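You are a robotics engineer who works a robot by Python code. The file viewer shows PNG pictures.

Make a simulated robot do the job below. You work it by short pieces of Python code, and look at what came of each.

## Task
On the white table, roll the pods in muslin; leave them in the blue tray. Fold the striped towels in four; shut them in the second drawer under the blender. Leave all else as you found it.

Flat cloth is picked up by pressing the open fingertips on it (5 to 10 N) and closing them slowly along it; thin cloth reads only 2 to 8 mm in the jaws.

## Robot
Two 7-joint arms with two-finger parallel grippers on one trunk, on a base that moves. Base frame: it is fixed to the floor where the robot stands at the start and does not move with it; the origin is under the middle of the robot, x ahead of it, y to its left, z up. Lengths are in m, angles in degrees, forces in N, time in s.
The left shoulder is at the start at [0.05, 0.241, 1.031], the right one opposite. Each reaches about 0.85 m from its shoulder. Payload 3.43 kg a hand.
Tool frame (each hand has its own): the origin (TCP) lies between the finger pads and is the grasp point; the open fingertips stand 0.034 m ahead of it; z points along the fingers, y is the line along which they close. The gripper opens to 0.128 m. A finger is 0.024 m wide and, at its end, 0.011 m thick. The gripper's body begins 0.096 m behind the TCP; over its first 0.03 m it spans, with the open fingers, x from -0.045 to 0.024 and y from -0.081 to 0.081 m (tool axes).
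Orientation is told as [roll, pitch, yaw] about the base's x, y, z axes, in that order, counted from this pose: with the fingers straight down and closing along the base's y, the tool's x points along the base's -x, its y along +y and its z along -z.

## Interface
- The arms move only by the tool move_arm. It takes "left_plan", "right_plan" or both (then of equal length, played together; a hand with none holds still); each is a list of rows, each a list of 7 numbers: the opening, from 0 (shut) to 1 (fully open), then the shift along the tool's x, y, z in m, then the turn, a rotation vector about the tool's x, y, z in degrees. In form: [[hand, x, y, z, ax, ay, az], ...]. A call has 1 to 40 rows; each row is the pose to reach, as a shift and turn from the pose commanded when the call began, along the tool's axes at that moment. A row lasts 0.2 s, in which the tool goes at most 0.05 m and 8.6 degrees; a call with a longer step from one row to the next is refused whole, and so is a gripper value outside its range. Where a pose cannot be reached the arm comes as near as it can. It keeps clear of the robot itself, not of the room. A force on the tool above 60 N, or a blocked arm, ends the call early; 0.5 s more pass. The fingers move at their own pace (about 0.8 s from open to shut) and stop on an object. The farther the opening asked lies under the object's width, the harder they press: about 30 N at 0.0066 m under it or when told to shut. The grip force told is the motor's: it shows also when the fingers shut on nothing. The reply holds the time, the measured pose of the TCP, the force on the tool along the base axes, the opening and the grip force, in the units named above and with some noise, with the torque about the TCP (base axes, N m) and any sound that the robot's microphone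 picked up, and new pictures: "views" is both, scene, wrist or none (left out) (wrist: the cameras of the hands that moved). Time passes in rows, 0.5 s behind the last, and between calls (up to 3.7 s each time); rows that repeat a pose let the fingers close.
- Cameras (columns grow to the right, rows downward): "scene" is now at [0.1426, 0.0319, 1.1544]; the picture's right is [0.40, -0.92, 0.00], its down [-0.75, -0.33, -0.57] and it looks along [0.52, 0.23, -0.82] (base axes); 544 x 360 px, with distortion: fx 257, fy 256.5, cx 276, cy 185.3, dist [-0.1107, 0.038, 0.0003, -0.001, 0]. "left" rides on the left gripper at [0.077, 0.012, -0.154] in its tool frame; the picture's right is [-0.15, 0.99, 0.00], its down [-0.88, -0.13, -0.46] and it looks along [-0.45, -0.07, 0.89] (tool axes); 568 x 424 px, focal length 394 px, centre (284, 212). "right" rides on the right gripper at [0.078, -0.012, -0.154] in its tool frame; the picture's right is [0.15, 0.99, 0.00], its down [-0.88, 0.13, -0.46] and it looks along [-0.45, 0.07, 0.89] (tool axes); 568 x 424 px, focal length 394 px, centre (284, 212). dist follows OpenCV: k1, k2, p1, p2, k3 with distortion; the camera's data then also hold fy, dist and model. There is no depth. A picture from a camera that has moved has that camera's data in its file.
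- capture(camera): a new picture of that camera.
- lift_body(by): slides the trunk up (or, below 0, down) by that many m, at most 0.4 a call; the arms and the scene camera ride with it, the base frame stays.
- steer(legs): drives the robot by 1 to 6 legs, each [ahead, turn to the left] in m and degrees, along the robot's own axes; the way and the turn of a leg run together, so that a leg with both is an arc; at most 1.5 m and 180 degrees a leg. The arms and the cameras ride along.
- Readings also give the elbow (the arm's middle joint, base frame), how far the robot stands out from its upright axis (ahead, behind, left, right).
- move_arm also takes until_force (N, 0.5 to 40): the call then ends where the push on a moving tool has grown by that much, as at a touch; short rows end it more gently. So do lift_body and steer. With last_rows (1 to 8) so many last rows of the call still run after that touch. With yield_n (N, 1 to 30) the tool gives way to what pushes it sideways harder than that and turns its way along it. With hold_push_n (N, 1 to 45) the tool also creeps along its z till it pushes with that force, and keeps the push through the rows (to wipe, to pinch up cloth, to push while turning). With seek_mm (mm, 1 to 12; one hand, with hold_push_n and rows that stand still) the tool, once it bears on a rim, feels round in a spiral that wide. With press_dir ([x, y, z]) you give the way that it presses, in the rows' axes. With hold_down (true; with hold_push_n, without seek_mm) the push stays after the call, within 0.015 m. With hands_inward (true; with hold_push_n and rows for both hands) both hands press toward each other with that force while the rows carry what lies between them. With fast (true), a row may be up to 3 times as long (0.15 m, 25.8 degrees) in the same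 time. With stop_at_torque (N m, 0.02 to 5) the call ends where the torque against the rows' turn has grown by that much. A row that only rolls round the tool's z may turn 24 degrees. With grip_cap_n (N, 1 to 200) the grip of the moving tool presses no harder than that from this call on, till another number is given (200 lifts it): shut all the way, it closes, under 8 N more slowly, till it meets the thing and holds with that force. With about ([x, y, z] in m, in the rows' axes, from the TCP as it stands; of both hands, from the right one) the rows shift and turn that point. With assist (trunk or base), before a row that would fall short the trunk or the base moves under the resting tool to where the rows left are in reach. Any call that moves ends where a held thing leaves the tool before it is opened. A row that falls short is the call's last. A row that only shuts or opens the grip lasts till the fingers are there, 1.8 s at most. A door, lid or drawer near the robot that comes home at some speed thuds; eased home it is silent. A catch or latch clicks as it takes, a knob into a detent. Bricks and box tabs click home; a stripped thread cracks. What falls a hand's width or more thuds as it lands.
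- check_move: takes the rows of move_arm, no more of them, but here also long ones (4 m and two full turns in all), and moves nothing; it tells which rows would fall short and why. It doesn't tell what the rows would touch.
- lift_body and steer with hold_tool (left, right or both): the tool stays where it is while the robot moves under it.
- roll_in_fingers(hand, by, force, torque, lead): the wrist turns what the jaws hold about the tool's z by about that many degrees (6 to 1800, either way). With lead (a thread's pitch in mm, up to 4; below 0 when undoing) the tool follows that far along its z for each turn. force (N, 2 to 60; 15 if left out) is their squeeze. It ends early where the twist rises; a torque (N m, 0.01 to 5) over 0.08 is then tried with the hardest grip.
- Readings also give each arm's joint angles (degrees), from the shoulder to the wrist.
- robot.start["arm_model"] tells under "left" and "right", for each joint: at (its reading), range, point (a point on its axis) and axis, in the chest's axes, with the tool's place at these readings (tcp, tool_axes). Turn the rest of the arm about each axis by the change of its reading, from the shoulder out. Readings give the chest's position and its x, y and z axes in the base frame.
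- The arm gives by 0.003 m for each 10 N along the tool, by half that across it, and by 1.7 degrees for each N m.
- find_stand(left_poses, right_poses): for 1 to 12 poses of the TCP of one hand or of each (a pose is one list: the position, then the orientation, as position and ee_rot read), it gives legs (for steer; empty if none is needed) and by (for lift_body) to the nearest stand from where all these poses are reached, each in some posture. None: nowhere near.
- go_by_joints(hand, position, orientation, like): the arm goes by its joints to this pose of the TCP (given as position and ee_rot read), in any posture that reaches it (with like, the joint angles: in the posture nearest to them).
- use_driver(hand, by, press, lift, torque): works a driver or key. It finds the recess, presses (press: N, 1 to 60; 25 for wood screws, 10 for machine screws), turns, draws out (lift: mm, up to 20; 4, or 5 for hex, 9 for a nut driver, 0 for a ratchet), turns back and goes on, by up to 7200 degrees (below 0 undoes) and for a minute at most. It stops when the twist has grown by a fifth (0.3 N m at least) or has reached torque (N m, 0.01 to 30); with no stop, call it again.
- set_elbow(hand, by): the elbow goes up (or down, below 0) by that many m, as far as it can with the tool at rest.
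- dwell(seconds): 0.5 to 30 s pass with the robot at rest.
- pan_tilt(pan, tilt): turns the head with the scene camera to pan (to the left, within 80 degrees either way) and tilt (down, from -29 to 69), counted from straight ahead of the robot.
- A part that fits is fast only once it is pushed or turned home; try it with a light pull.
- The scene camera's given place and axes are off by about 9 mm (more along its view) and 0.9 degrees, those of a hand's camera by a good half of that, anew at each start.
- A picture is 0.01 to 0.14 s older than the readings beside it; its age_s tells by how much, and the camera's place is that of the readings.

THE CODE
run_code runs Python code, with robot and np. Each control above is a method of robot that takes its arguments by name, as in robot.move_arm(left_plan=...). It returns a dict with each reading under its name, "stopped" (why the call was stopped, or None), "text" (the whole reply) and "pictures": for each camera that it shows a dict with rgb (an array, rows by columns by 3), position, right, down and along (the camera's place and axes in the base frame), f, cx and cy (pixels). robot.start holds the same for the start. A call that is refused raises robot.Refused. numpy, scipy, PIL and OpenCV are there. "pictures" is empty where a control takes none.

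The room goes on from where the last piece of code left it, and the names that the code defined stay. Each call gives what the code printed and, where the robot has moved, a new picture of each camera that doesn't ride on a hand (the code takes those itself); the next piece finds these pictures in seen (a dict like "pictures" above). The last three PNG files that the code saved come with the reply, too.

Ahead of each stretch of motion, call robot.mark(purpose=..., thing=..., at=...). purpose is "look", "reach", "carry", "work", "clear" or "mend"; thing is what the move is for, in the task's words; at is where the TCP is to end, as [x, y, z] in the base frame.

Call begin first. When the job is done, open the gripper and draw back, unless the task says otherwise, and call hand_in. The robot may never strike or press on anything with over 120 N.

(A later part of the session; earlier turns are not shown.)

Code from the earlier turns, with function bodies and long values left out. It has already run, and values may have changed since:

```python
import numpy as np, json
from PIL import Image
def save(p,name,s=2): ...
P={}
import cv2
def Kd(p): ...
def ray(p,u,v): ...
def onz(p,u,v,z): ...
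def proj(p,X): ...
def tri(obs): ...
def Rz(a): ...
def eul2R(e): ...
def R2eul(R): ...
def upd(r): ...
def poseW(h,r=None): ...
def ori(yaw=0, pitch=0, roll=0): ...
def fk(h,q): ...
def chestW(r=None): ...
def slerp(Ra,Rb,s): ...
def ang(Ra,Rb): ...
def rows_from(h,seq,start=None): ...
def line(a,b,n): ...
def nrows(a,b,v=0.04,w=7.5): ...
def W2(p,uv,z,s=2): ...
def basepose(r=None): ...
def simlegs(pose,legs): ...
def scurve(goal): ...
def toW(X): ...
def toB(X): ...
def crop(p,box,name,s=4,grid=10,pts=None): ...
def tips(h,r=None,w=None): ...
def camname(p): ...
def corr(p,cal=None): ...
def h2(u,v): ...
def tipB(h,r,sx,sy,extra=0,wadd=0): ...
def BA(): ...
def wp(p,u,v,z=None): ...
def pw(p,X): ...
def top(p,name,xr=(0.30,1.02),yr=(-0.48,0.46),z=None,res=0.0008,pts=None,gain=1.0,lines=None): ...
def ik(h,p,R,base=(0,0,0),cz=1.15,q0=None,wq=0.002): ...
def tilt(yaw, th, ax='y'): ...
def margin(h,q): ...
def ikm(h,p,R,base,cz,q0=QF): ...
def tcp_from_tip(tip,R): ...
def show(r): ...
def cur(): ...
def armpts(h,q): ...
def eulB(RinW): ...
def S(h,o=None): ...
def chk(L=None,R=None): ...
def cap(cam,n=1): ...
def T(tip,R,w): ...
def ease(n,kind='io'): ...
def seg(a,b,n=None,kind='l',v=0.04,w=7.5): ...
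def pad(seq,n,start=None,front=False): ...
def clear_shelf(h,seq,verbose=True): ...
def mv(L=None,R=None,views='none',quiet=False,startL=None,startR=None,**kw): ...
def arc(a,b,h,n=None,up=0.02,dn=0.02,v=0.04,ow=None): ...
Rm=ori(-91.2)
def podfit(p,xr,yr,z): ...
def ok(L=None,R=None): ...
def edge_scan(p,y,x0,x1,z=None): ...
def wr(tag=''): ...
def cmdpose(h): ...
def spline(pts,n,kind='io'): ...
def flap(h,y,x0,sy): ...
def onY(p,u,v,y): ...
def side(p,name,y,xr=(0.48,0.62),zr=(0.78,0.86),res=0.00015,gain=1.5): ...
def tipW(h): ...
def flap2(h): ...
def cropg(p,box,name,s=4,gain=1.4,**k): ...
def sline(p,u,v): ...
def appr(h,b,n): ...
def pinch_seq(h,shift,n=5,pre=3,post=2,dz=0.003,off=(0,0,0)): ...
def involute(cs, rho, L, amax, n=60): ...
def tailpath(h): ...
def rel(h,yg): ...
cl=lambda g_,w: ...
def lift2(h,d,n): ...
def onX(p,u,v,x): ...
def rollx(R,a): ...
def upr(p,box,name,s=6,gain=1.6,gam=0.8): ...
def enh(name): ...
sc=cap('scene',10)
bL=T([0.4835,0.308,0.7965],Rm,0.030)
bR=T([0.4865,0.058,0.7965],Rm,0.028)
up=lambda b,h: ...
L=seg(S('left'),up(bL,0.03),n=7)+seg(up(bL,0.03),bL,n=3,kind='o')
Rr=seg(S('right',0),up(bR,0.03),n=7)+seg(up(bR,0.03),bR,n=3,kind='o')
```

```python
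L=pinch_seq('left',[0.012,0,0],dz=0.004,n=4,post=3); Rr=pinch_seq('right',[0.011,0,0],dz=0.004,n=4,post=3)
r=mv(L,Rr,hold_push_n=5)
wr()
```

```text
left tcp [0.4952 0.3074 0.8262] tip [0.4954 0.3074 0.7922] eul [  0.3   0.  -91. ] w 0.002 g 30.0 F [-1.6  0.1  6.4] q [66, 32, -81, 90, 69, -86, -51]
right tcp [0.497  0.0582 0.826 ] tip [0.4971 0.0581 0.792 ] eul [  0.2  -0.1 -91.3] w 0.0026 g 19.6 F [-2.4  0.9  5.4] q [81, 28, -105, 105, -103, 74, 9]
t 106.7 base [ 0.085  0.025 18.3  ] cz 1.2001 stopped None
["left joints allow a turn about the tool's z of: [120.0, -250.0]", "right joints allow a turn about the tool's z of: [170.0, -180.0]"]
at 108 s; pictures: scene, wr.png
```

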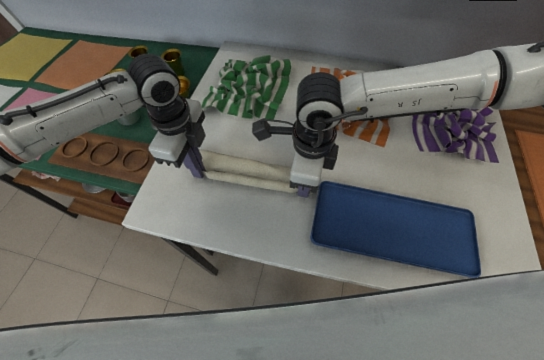

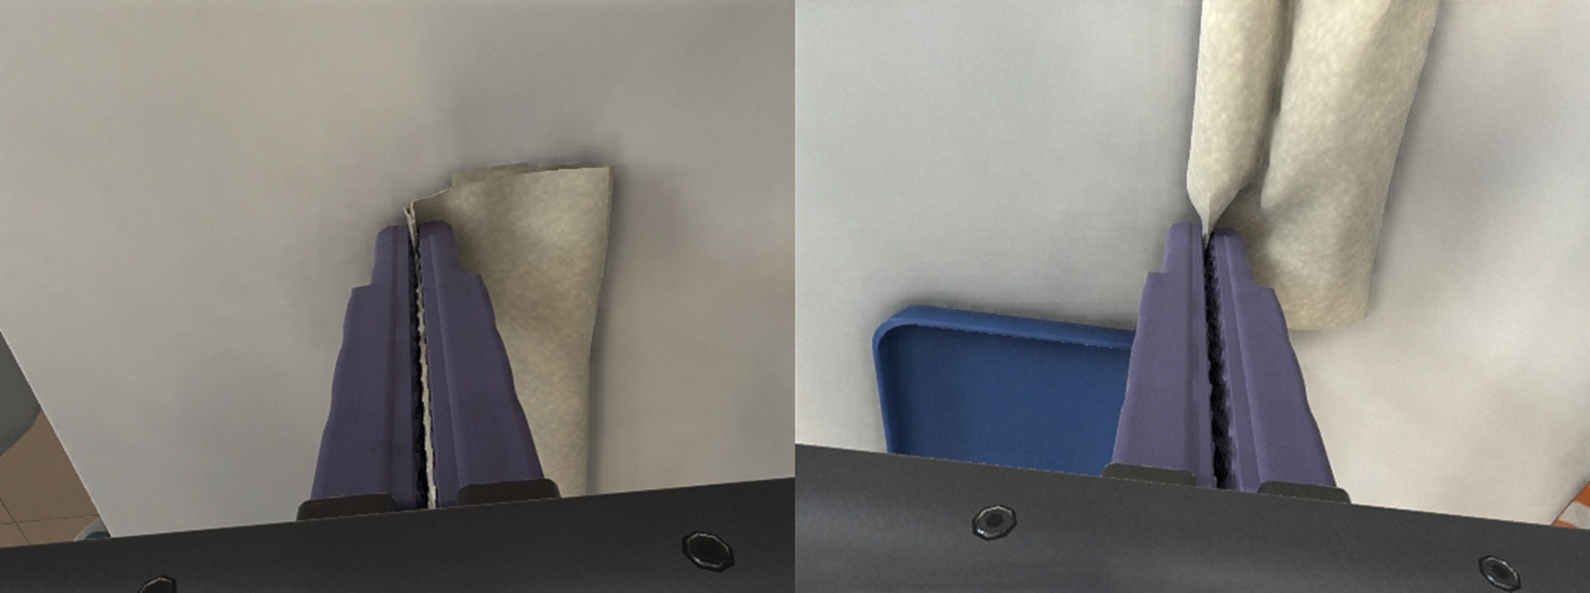

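```python
def flip(h):
    t0=tipW(h); y=t0[1]
    pts=[[t0[0],y,t0[2],0],[0.502,y,0.820,0],[0.525,y,0.845,0],[0.555,y,0.853,2],[0.588,y,0.842,4],[0.610,y,0.818,4],[0.617,y,0.798,3]]
    return [T(p[:3],tilt(-91.2,p[3]),0) for p in spline(pts,14)]
L=flip('left');Rr=flip('right'); clear_shelf('right',Rr);clear_shelf('left',L);ok(L,Rr)
r=mv(L,Rr,startL=cmdpose('left'),startR=cmdpose('right'))
wr(); sc=cap('scene',3); cropg(sc,(150,80,370,220),'s.png',6,gain=1.2)
```

```text
right shelf clearance 0.038 joint margin 37 ik err 0.0000
left shelf clearance 0.038 joint margin 24 ik err 0.0000
left tcp [0.6154 0.3078 0.83  ] tip [0.617  0.3079 0.796 ] eul [  2.6   0.2 -91.6] w 0.002 g 30.0 F [-0.1  0.3  0.9] q [71, 12, -79, 53, 70, -82, -69]
right tcp [0.6148 0.0577 0.8315] tip [0.6167 0.0578 0.7976] eul [  3.2   0.2 -91.2] w 0.002 g 18.2 F [-0.8 -0.1  1.6] q [82, 27, -102, 84, -99, 73, -11]
t 115.9 base [ 0.085  0.025 18.3  ] cz 1.2001 stopped None
["left joints allow a turn about the tool's z of: [100.0, -250.0]", "right joints allow a turn about the tool's z of: [180.0, -160.0]"]
at 116 s; pictures: scene, wr.png, s.png
```

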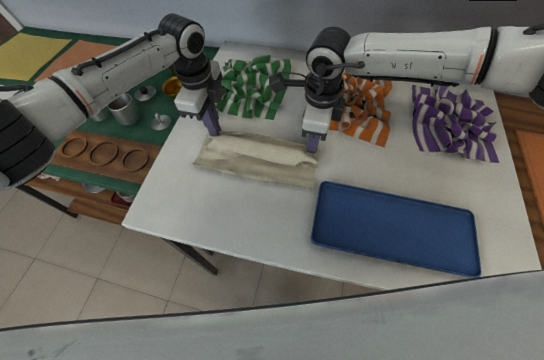

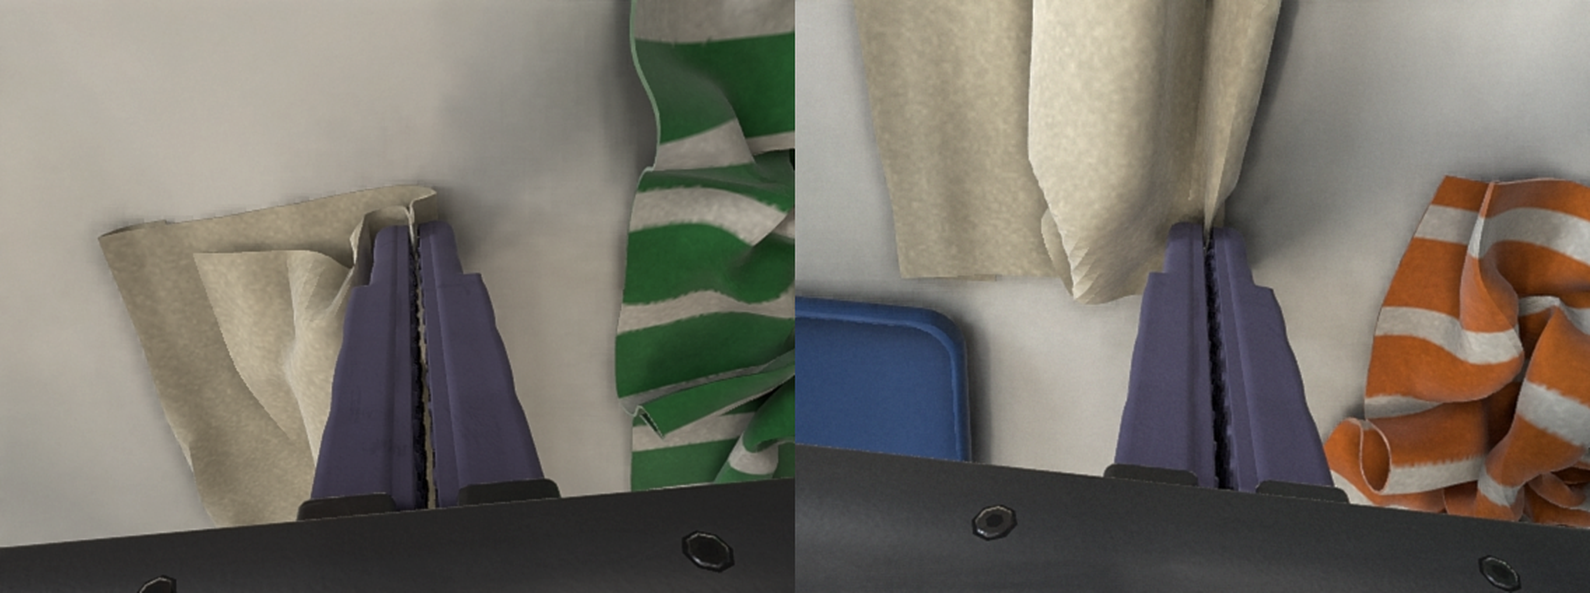

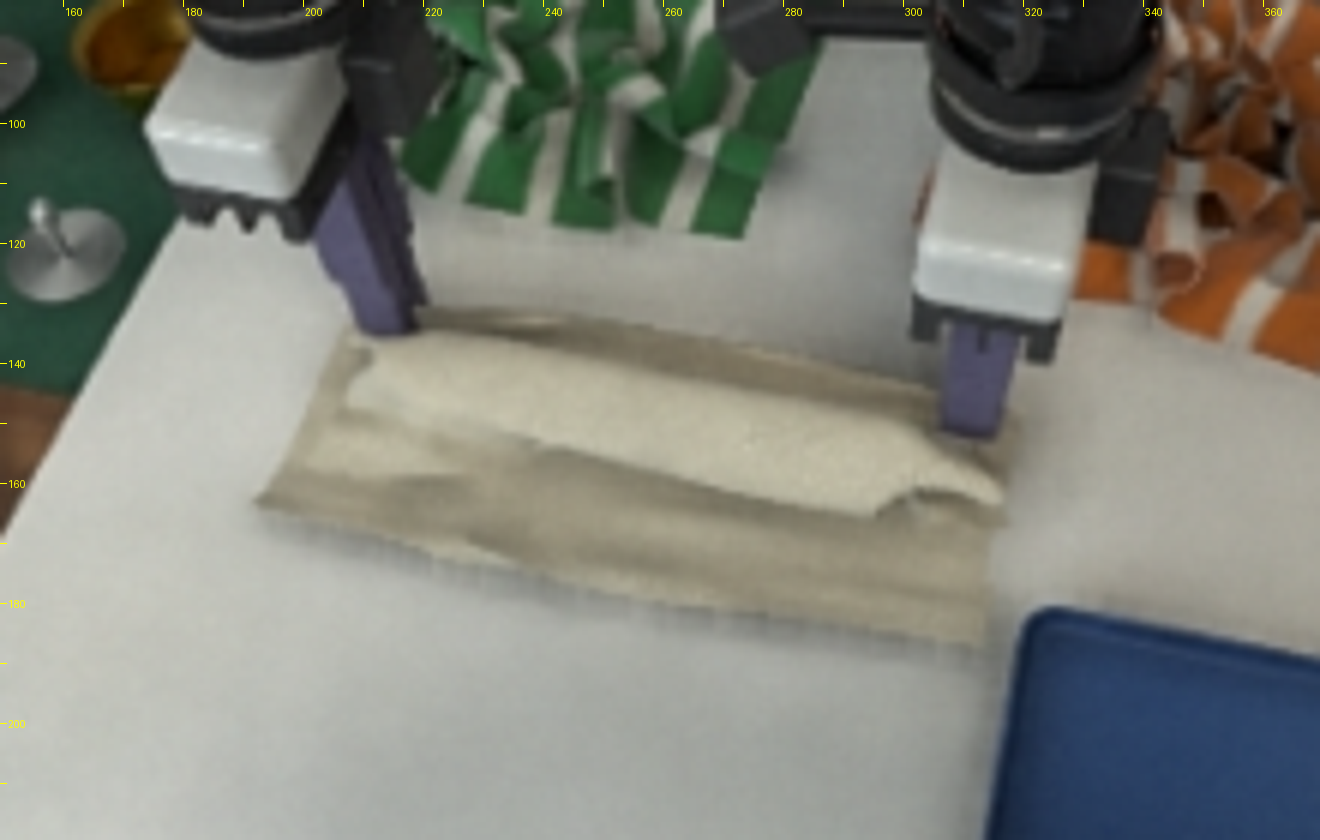

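```python
top(sc,'t.png',xr=(0.47,0.66),yr=(0.0,0.36),z=0.793,res=0.0003,gain=1.3)
top(P['l'],'a.png',xr=(0.48,0.66),yr=(0.20,0.36),z=0.793,res=0.0002,gain=1.5)
top(P['r'],'b.png',xr=(0.48,0.66),yr=(0.0,0.16),z=0.793,res=0.0002,gain=1.3)
```

```text
at 116 s; pictures: t.png, a.png, b.png
```

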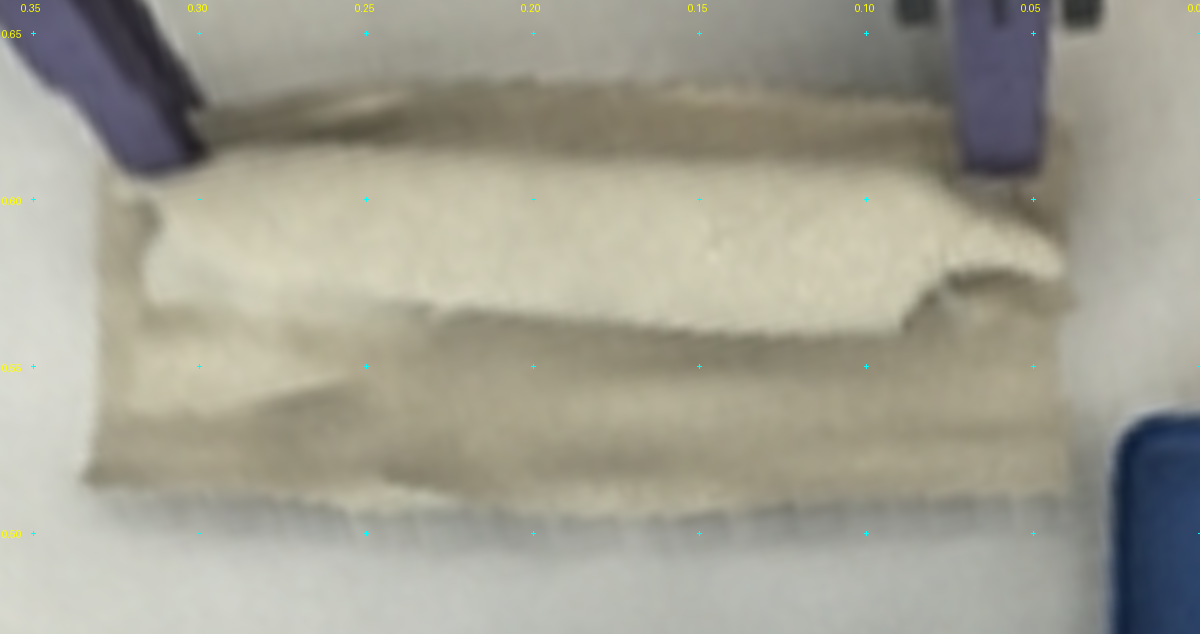

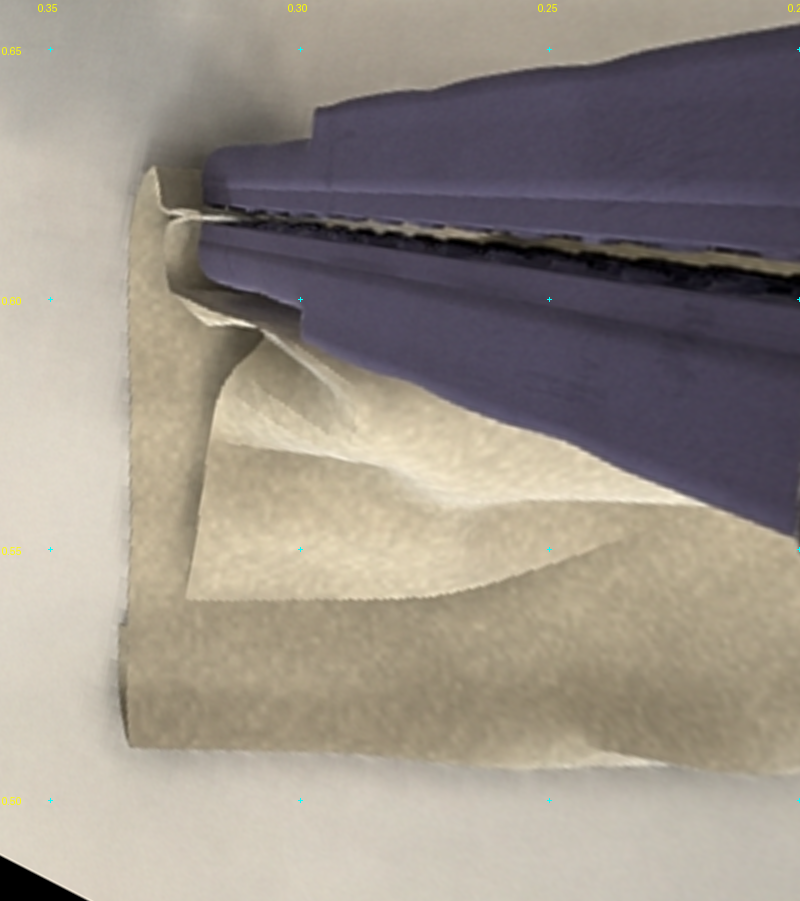

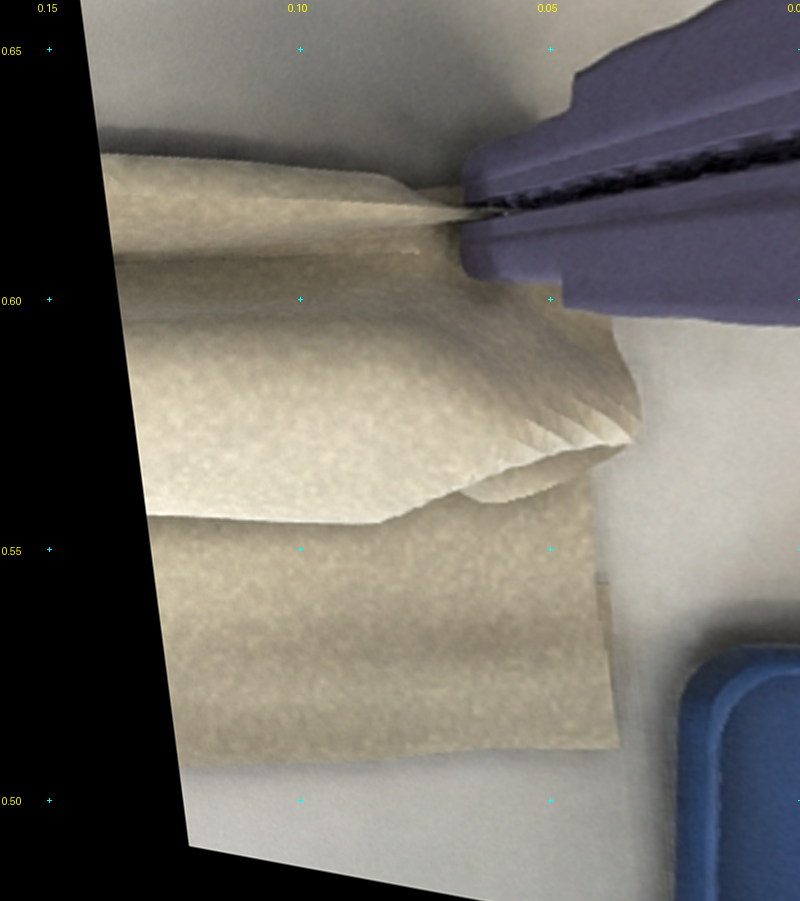

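```python
def rel2(h,b):
    t0=tipW(h); y=t0[1]; R5=tilt(-91.2,4)
    a=T([0.626,y,0.797],R5,0); o=T([0.632,y,0.797],R5,0.016); c=T([0.638,y,0.812],R5,0.02); d=T([0.615,(y+b[0][1])/2,0.838],R5,0.026)
    return seg(S(h,0),a,n=2)+[o,o]+seg(o,c,n=2)+seg(c,d,n=2)+seg(d,up(b,0.035),n=3)+seg(up(b,0.035),b,n=3,kind='o')
bL=T([0.5165,0.309,0.7955],Rm,0.024); bR=T([0.5165,0.060,0.7955],Rm,0.024)
L=rel2('left',bL);Rr=rel2('right',bR); clear_shelf('right',Rr);clear_shelf('left',L);ok(L,Rr)
r=mv(L,Rr)
wr(); sc=cap('scene',3); cropg(sc,(150,80,370,220),'s.png',6,gain=1.2)
```

```text
right shelf clearance 0.021 joint margin 38 ik err 0.0000
left shelf clearance 0.021 joint margin 24 ik err 0.0000
left tcp [0.5162 0.3084 0.8295] tip [0.5161 0.3085 0.7955] eul [ -0.2   0.2 -91.1] w 0.0231 g 0.1 F [0.3 0.9 0.3] q [66, 28, -80, 84, 70, -87, -54]
right tcp [0.5169 0.0601 0.8294] tip [0.5165 0.06   0.7954] eul [ -0.6  -0.1 -91.1] w 0.0234 g 0.0 F [ 2.   0.4 -0.4] q [81, 28, -104, 101, -101, 74, 4]
t 119.2 base [ 0.085  0.025 18.3  ] cz 1.2012 stopped None
["left joints allow a turn about the tool's z of: [120.0, -250.0]", "right joints allow a turn about the tool's z of: [170.0, -170.0]"]
at 119 s; pictures: scene, wr.png, s.png
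```

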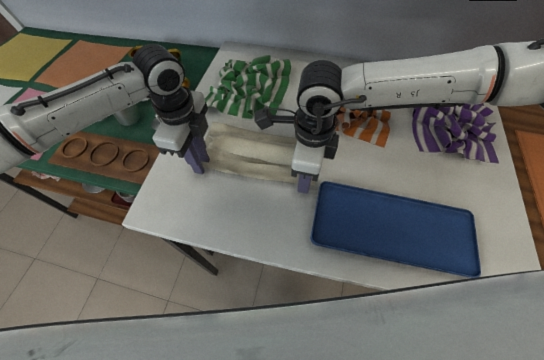

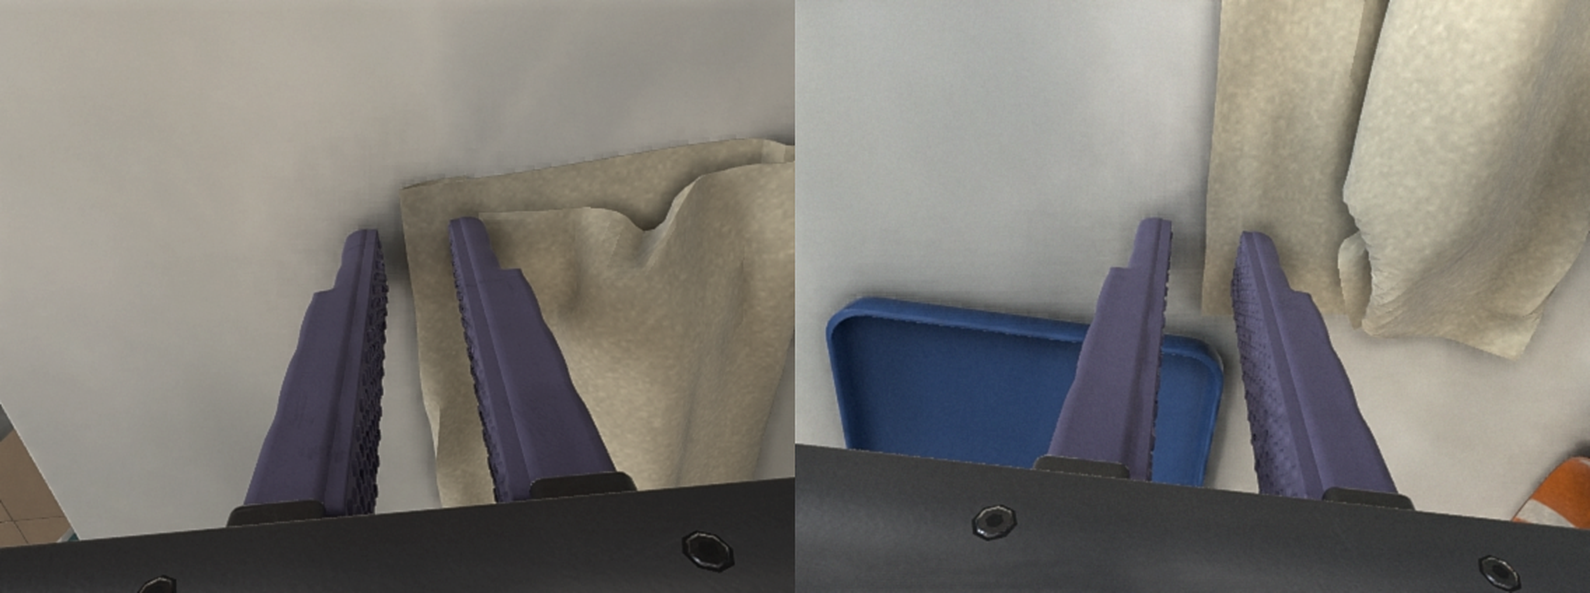

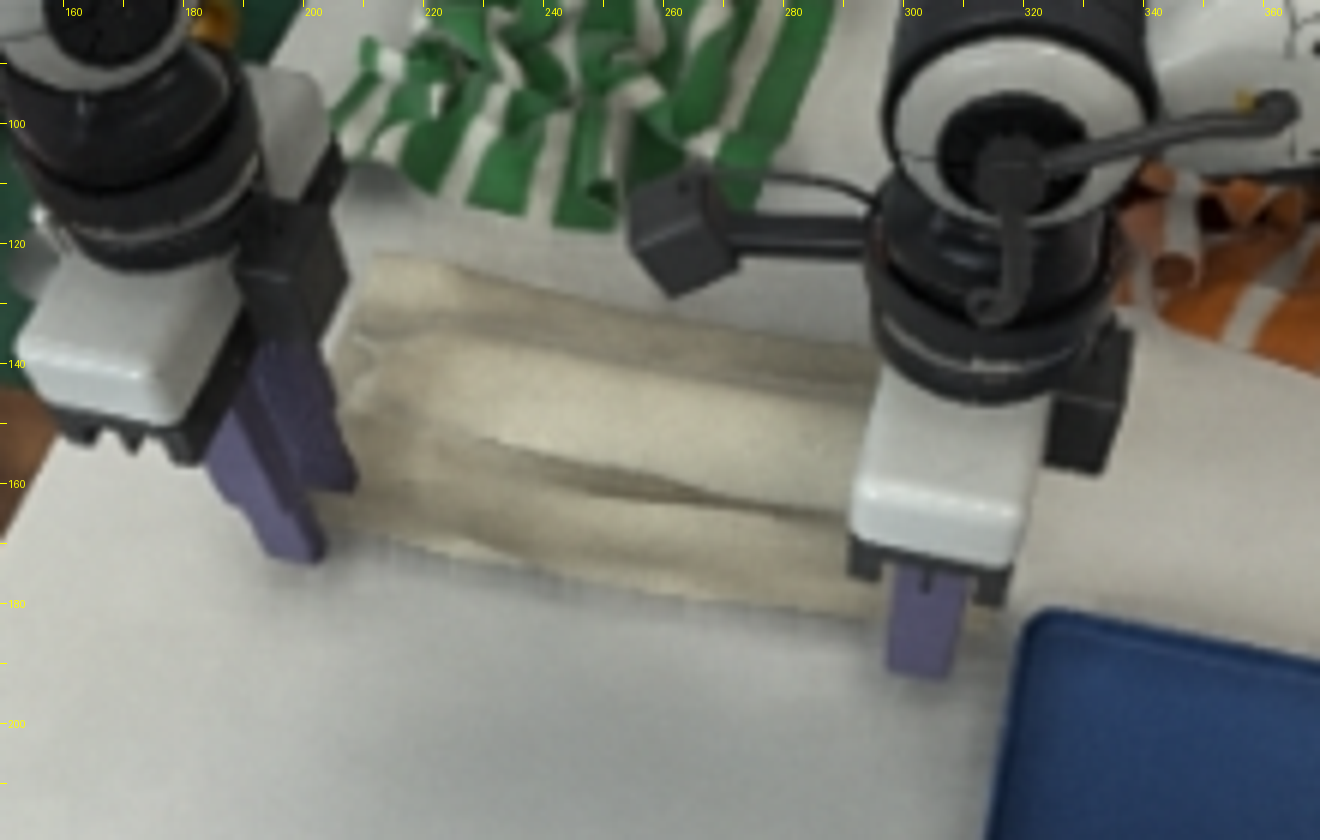

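```python
L=pinch_seq('left',[0.009,0,0],dz=0.0035,n=3,post=3); Rr=pinch_seq('right',[0.009,0,0],dz=0.0035,n=3,post=3)
r=mv(L,Rr,hold_push_n=5)
assert r['left_width']>0.0008 and r['right_width']>0.0008
def op2(h):
    t0=tipW(h); y=t0[1]
    pts=[[t0[0],y,t0[2],0],[0.50,y,0.800,0],[0.45,y,0.803,0],[0.41,y,0.812,0],[0.405,y,0.835,0],[0.425,y,0.862,0],[0.45,y,0.875,0]]
    return [T(p[:3],tilt(-91.2,p[3]),0) for p in spline(pts,16)]
L=op2('left');Rr=op2('right'); ok(L,Rr)
r=mv(L,Rr,startL=cmdpose('left'),startR=cmdpose('right'))
wr(); sc=cap('scene',3); cropg(sc,(150,100,370,260),'s.png',6,gain=1.2)
```

```text
left tcp [0.5256 0.3086 0.8264] tip [0.5256 0.3086 0.7924] eul [  0.1   0.1 -91. ] w 0.0017 g 29.8 F [-0.3  0.   4.8] q [66, 27, -80, 82, 69, -86, -56]
right tcp [0.5253 0.061  0.8257] tip [0.5252 0.061  0.7917] eul [ -0.2   0.  -91.1] w 0.0017 g 14.6 F [-1.9 -1.2  5.7] q [80, 28, -104, 99, -101, 74, 2]
t 121.2 base [ 0.085  0.025 18.3  ] cz 1.2012 stopped None
["left joints allow a turn about the tool's z of: [120.0, -280.0]", "right joints allow a turn about the tool's z of: [170.0, -170.0]"]
left tcp [0.4504 0.308  0.9083] tip [0.4502 0.308  0.8743] eul [ -0.3   0.  -91. ] w 0.0017 g 30.2 F [ 1.3  0.8 -0.3] q [70, 39, -76, 106, 76, -96, -44]
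right tcp [0.451  0.06   0.9081] tip [0.4508 0.0599 0.8741] eul [ -0.4  -0.1 -91.1] w 0.0017 g 15.4 F [-0.9  0.6 -0.6] q [88, 29, -98, 117, -96, 82, 18]
t 124.8 base [ 0.085  0.025 18.3  ] cz 1.2 stopped None
["left joints allow a turn about the tool's z of: [130.0, -220.0]", "right joints allow a turn about the tool's z of: [150.0, -190.0]"]
at 125 s; pictures: scene, wr.png, s.png
```

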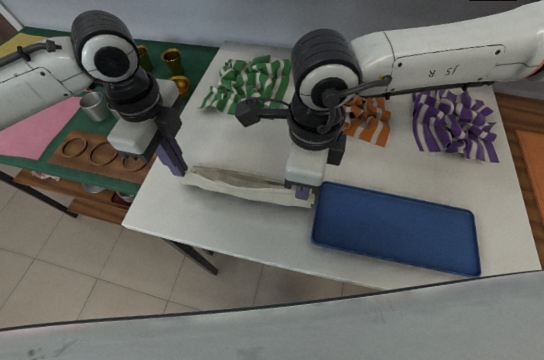

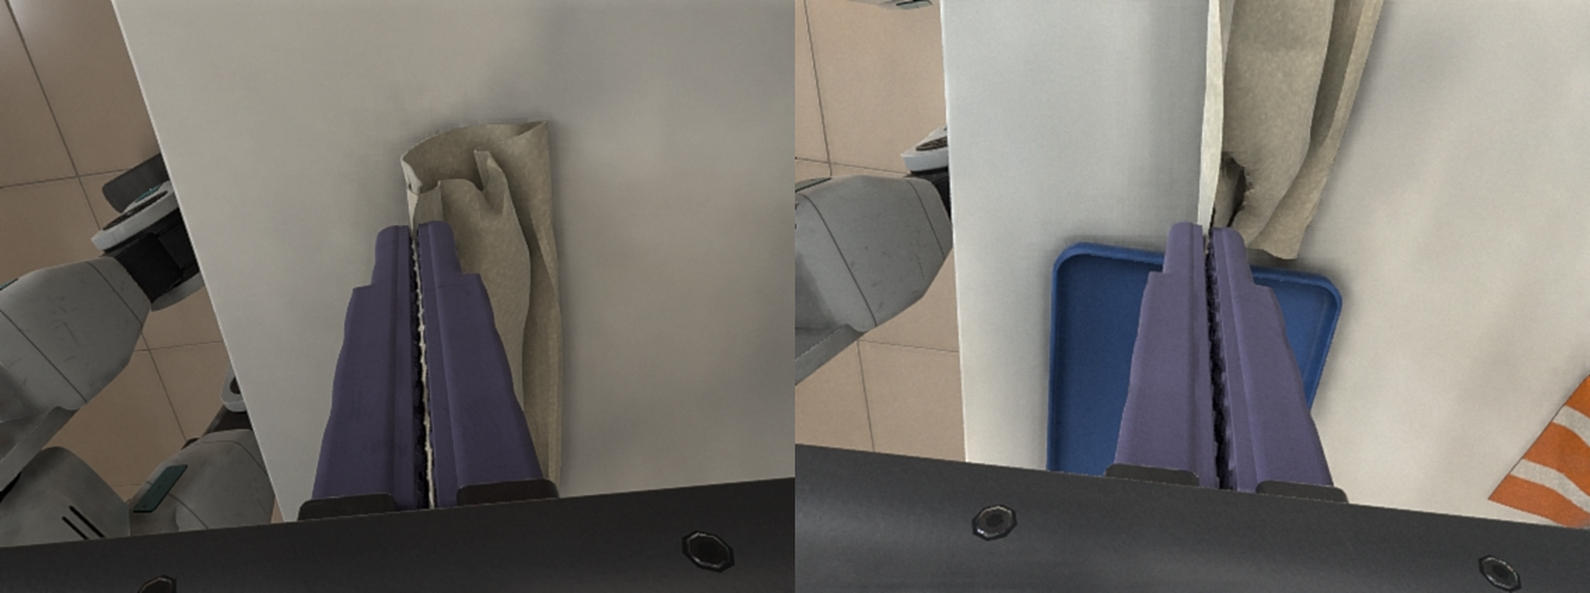

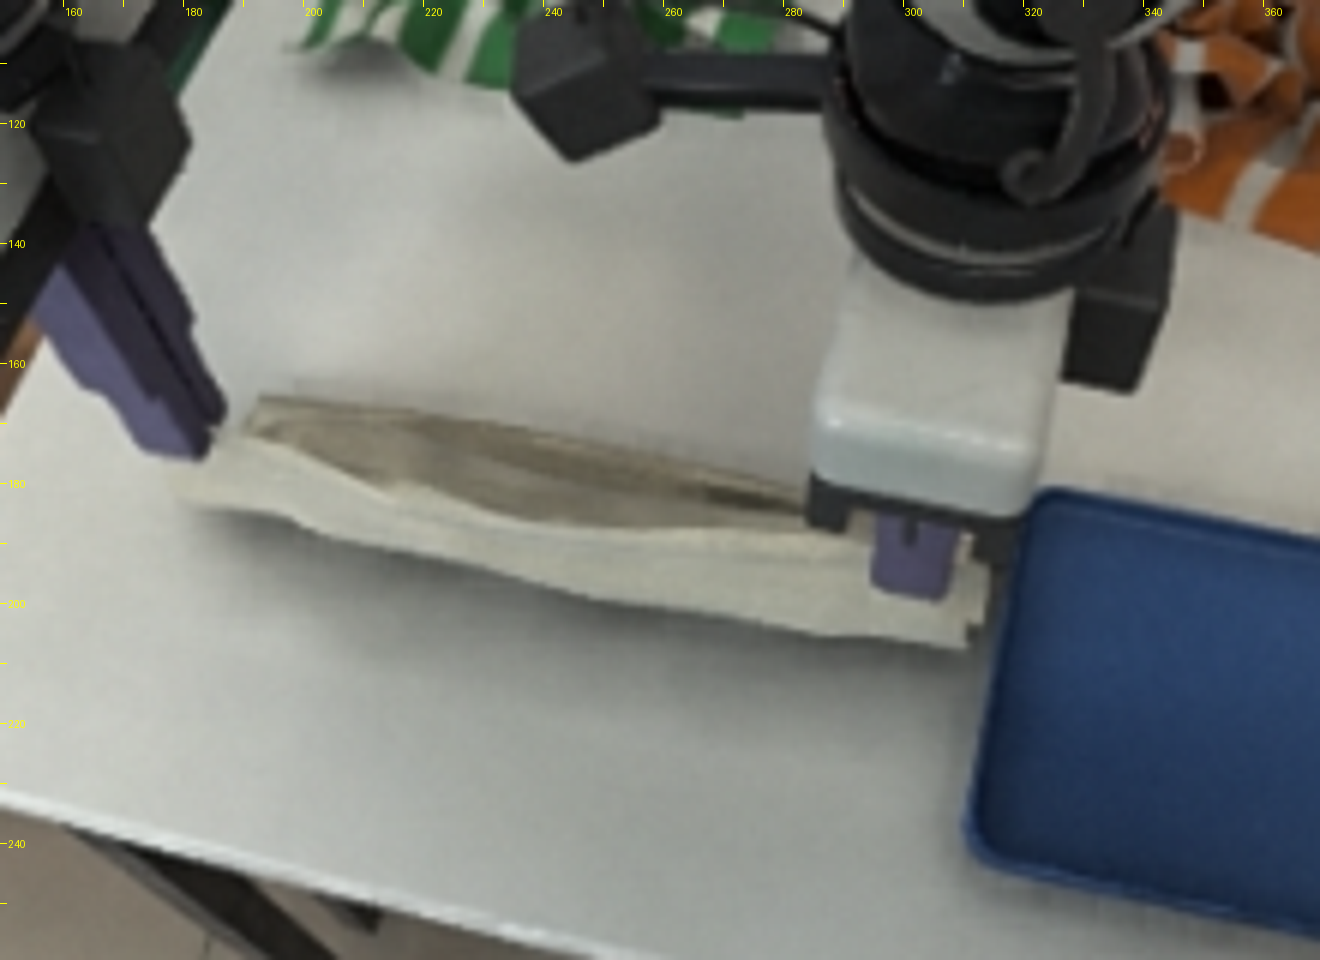

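```python
P['l']=cap('left',4);P['r']=cap('right',4)
cropg(P['l'],(270,70,420,370),'a.png',4,gain=1.7)
cropg(P['r'],(270,0,440,200),'b.png',5,gain=1.5)
for nm,uv in [('far',(392,88)),('far',(396,160)),('far',(400,260)),('corerear',(374,180)),('corerear',(374,260))]: print('L',nm,sline(P['l'],*uv))
for nm,uv in [('far',(418,5)),('far',(395,90)),('far',(362,182)),('corerear',(383,5)),('corerear',(372,100))]: print('R',nm,sline(P['r'],*uv))
for nm,uv in [('front',(215,191)),('front',(250,199)),('front',(285,205)),('far',(230,170.5)),('far',(260,176))]: print('S',nm,sline(sc,*uv))
```

```text
L far X@.80 0.5132 X@.82 0.5088 Y 0.332 slope 12
L far X@.80 0.5142 X@.82 0.5097 Y 0.284 slope 13
L far X@.80 0.5147 X@.82 0.5102 Y 0.203 slope 13
L corerear X@.80 0.4989 X@.82 0.4956 Y 0.272 slope 9
L corerear X@.80 0.4952 X@.82 0.4922 Y 0.206 slope 8
R far X@.80 0.5130 X@.82 0.5071 Y 0.147 slope 16
R far X@.80 0.5120 X@.82 0.5062 Y 0.100 slope 16
R far X@.80 0.5051 X@.82 0.4998 Y 0.036 slope 15
R corerear X@.80 0.4932 X@.82 0.4889 Y 0.145 slope 12
R corerear X@.80 0.4991 X@.82 0.4944 Y 0.092 slope 13
S front X@.80 0.4525 X@.82 0.4437 Y 0.253 slope 24
S front X@.80 0.4501 X@.82 0.4414 Y 0.171 slope 24
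S front X@.80 0.4523 X@.82 0.4435 Y 0.093 slope 24
S far X@.80 0.5112 X@.82 0.5001 Y 0.235 slope 29
S far X@.80 0.5115 X@.82 0.5003 Y 0.163 slope 29
at 125 s; pictures: a.png, b.png
```

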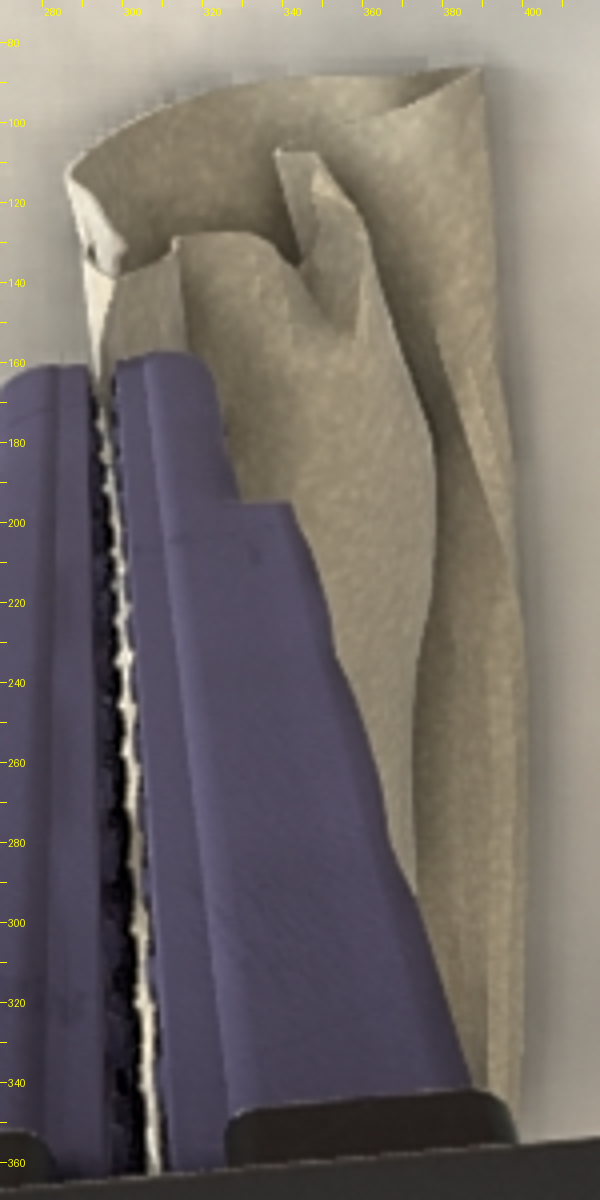

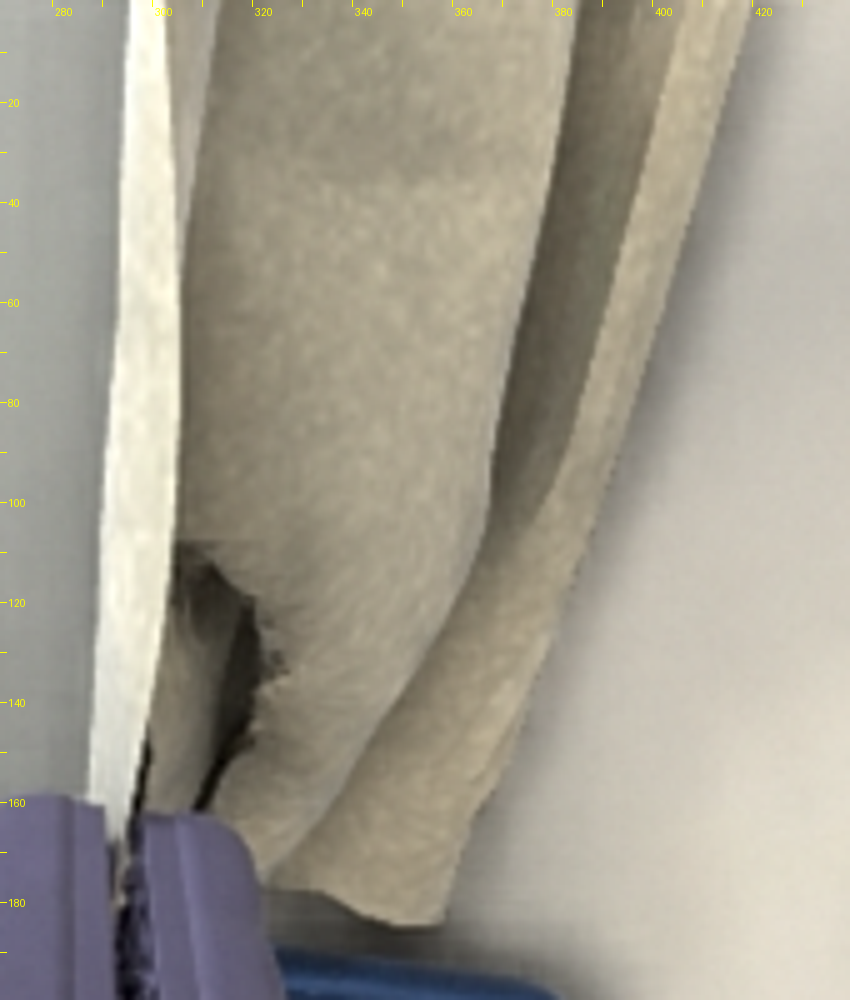

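```python
def go(h,d,n=5,o=0,R=None):
    a=S(h,o); return seg(a,(a[0]+np.array(d),a[1] if R is None else R,o),n=n,kind='io')
L=go('left',[0.032,0,0.036],6);Rr=go('right',[0.032,0,0.036],6); ok(L,Rr); r=mv(L,Rr)
P['l']=cap('left',3);P['r']=cap('right',3)
cropg(P['l'],(260,40,420,370),'a.png',3,gain=1.7)
cropg(P['r'],(260,0,440,200),'b.png',5,gain=1.5)
sc=cap('scene',3); cropg(sc,(150,100,370,260),'s.png',6,gain=1.2)
```

```text
left tcp [0.4822 0.3083 0.9442] tip [0.482  0.3083 0.9102] eul [ -0.3   0.  -91. ] w 0.0017 g 29.9 F [-0.9  0.9 -0.8] q [75, 34, -74, 99, 79, -99, -47]
right tcp [0.4828 0.0598 0.9442] tip [0.4826 0.0598 0.9102] eul [ -0.3  -0.1 -91.2] w 0.0017 g 15.0 F [-0.7 -0.7 -2.1] q [91, 31, -95, 113, -90, 86, 11]
t 126.3 base [ 0.085  0.025 18.3  ] cz 1.2 stopped None
["left joints allow a turn about the tool's z of: [120.0, -220.0]", "right joints allow a turn about the tool's z of: [160.0, -180.0]"]
at 127 s; pictures: scene, a.png, b.png, s.png
```

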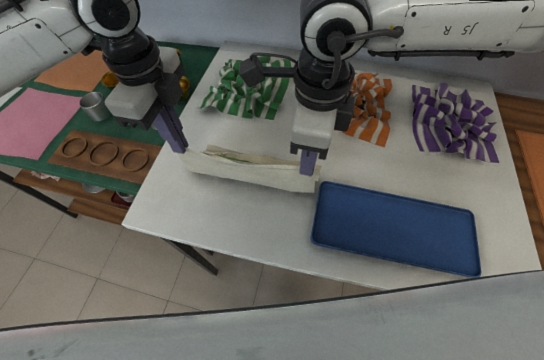

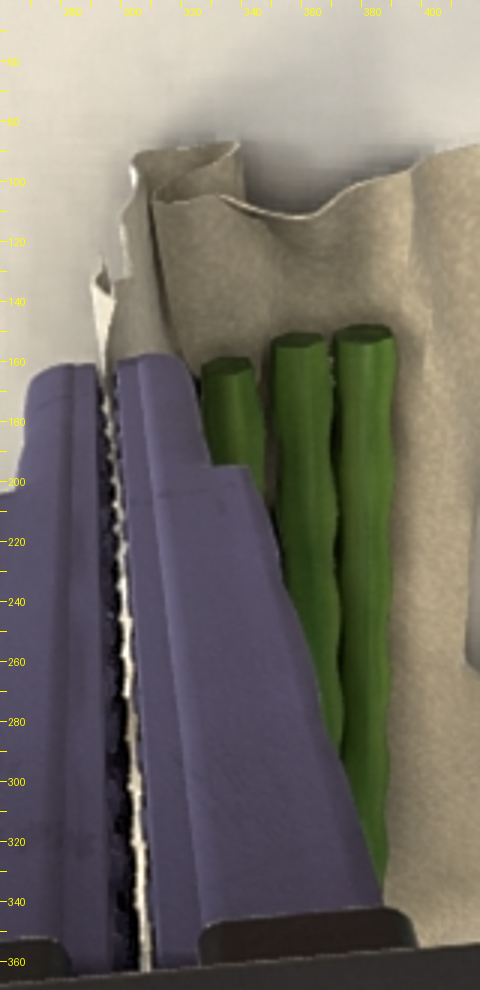

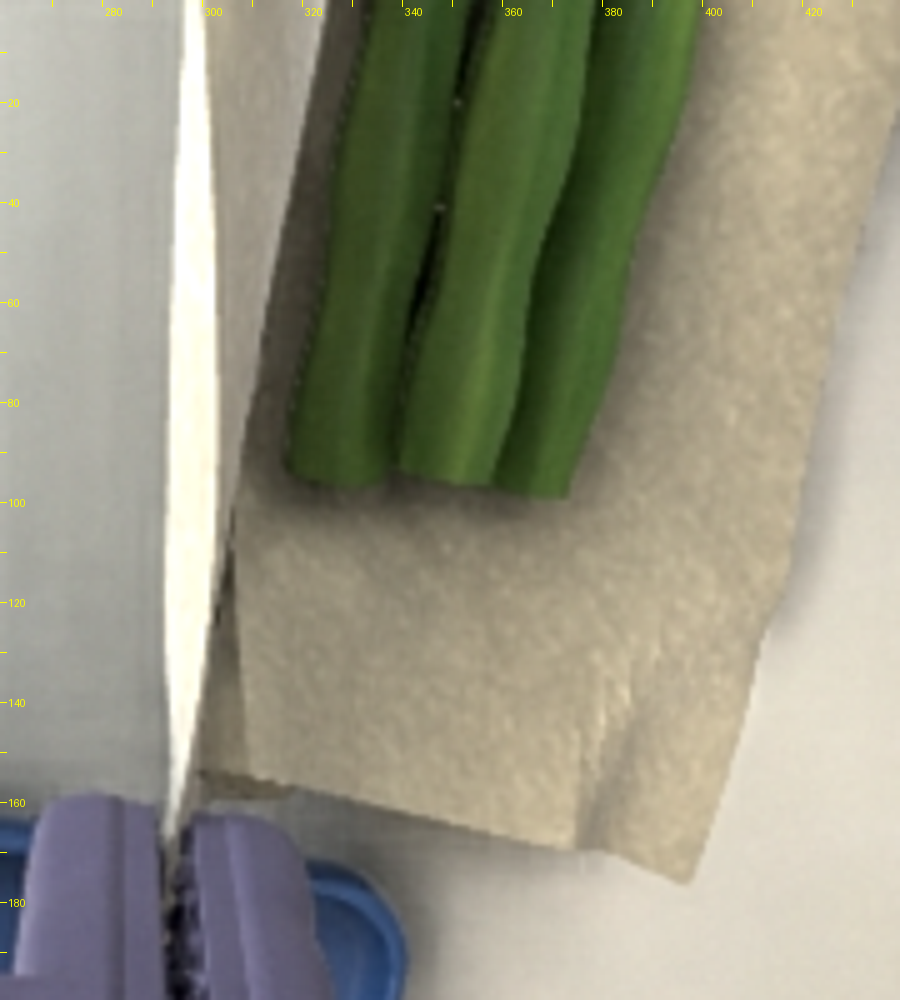

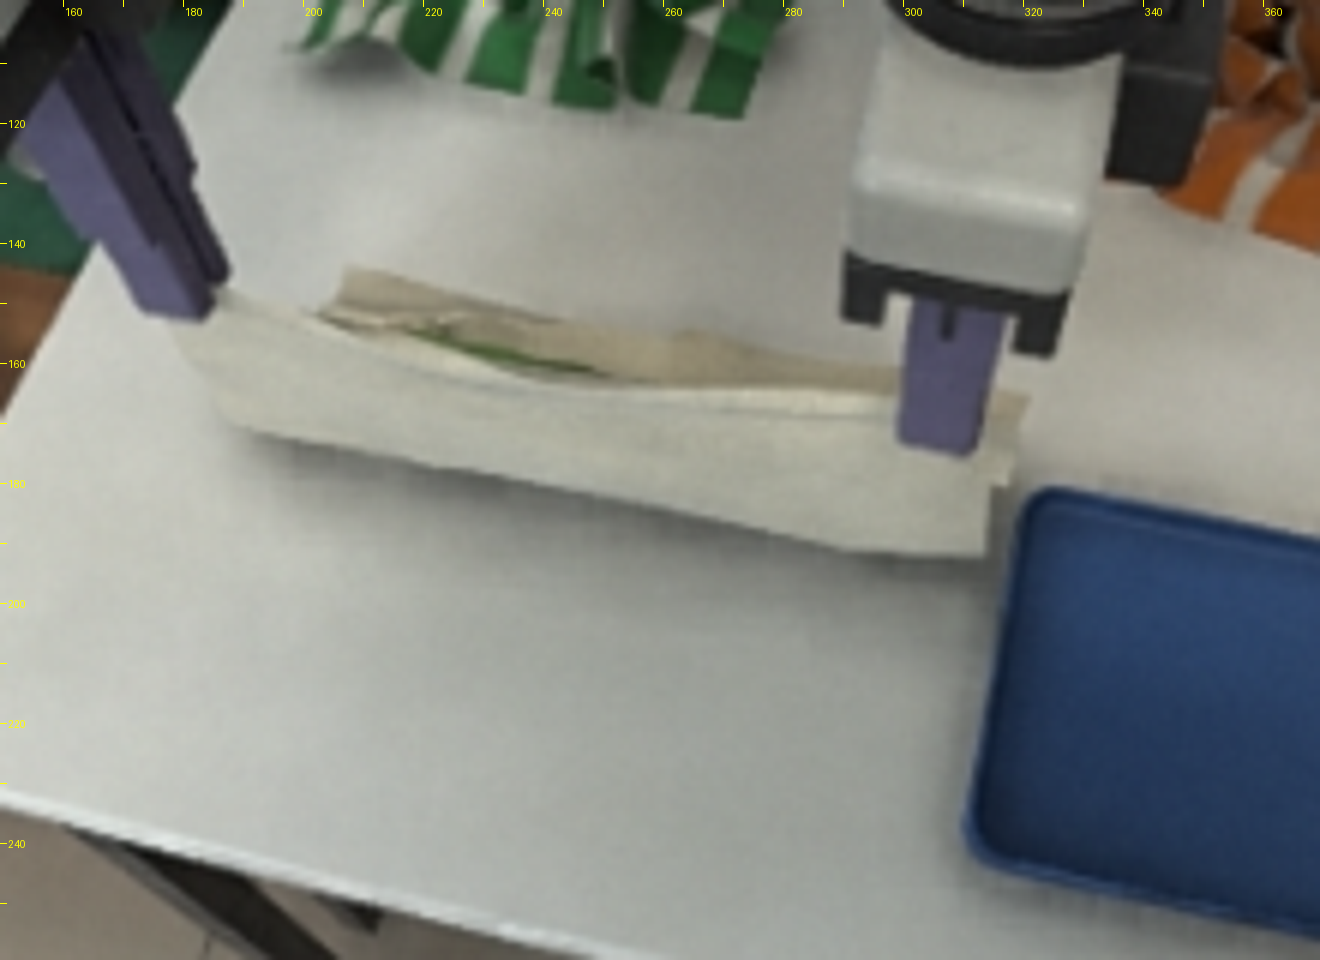

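```python
podfit(P['l'],(0.47,0.56),(0.05,0.31),0.801)
def op3(h):
    t0=tipW(h); y=t0[1]
    pts=[[t0[0],y,t0[2],0],[0.44,y,0.895,0],[0.395,y,0.860,-3],[0.368,y,0.822,-8],[0.345,y,0.803,-12],[0.312,y,0.799,-16]]
    return [T(p[:3],tilt(-91.2,p[3]),0) for p in spline(pts,12)]
L=op3('left');Rr=op3('right'); ok(L,Rr)
r=mv(L,Rr)
wr(); sc=cap('scene',3); top(sc,'t.png',xr=(0.30,0.66),yr=(0.0,0.36),z=0.793,res=0.0004,gain=1.3)
```

```text
pod Y 0.1375..0.2770 c 0.2072 X 0.5431 yaw -91.6
left tcp [0.3215 0.3092 0.8311] tip [0.3122 0.3093 0.7984] eul [-15.9  -0.2 -91.3] w 0.0017 g 30.3 F [-0.5  1.   1.4] q [59, 46, -81, 116, 77, -97, -40]
right tcp [0.3218 0.0608 0.8313] tip [0.3125 0.0609 0.7986] eul [-15.9  -0.2 -91.1] w 0.0017 g 15.0 F [ 1.8 -0.9  0.1] q [74, 25, -104, 120, -99, 74, 26]
t 129.8 base [ 0.085  0.025 18.3  ] cz 1.2009 stopped None
["left joints allow a turn about the tool's z of: [130.0, -220.0]", "right joints allow a turn about the tool's z of: [150.0, -200.0]"]
at 130 s; pictures: scene, wr.png, t.png
```

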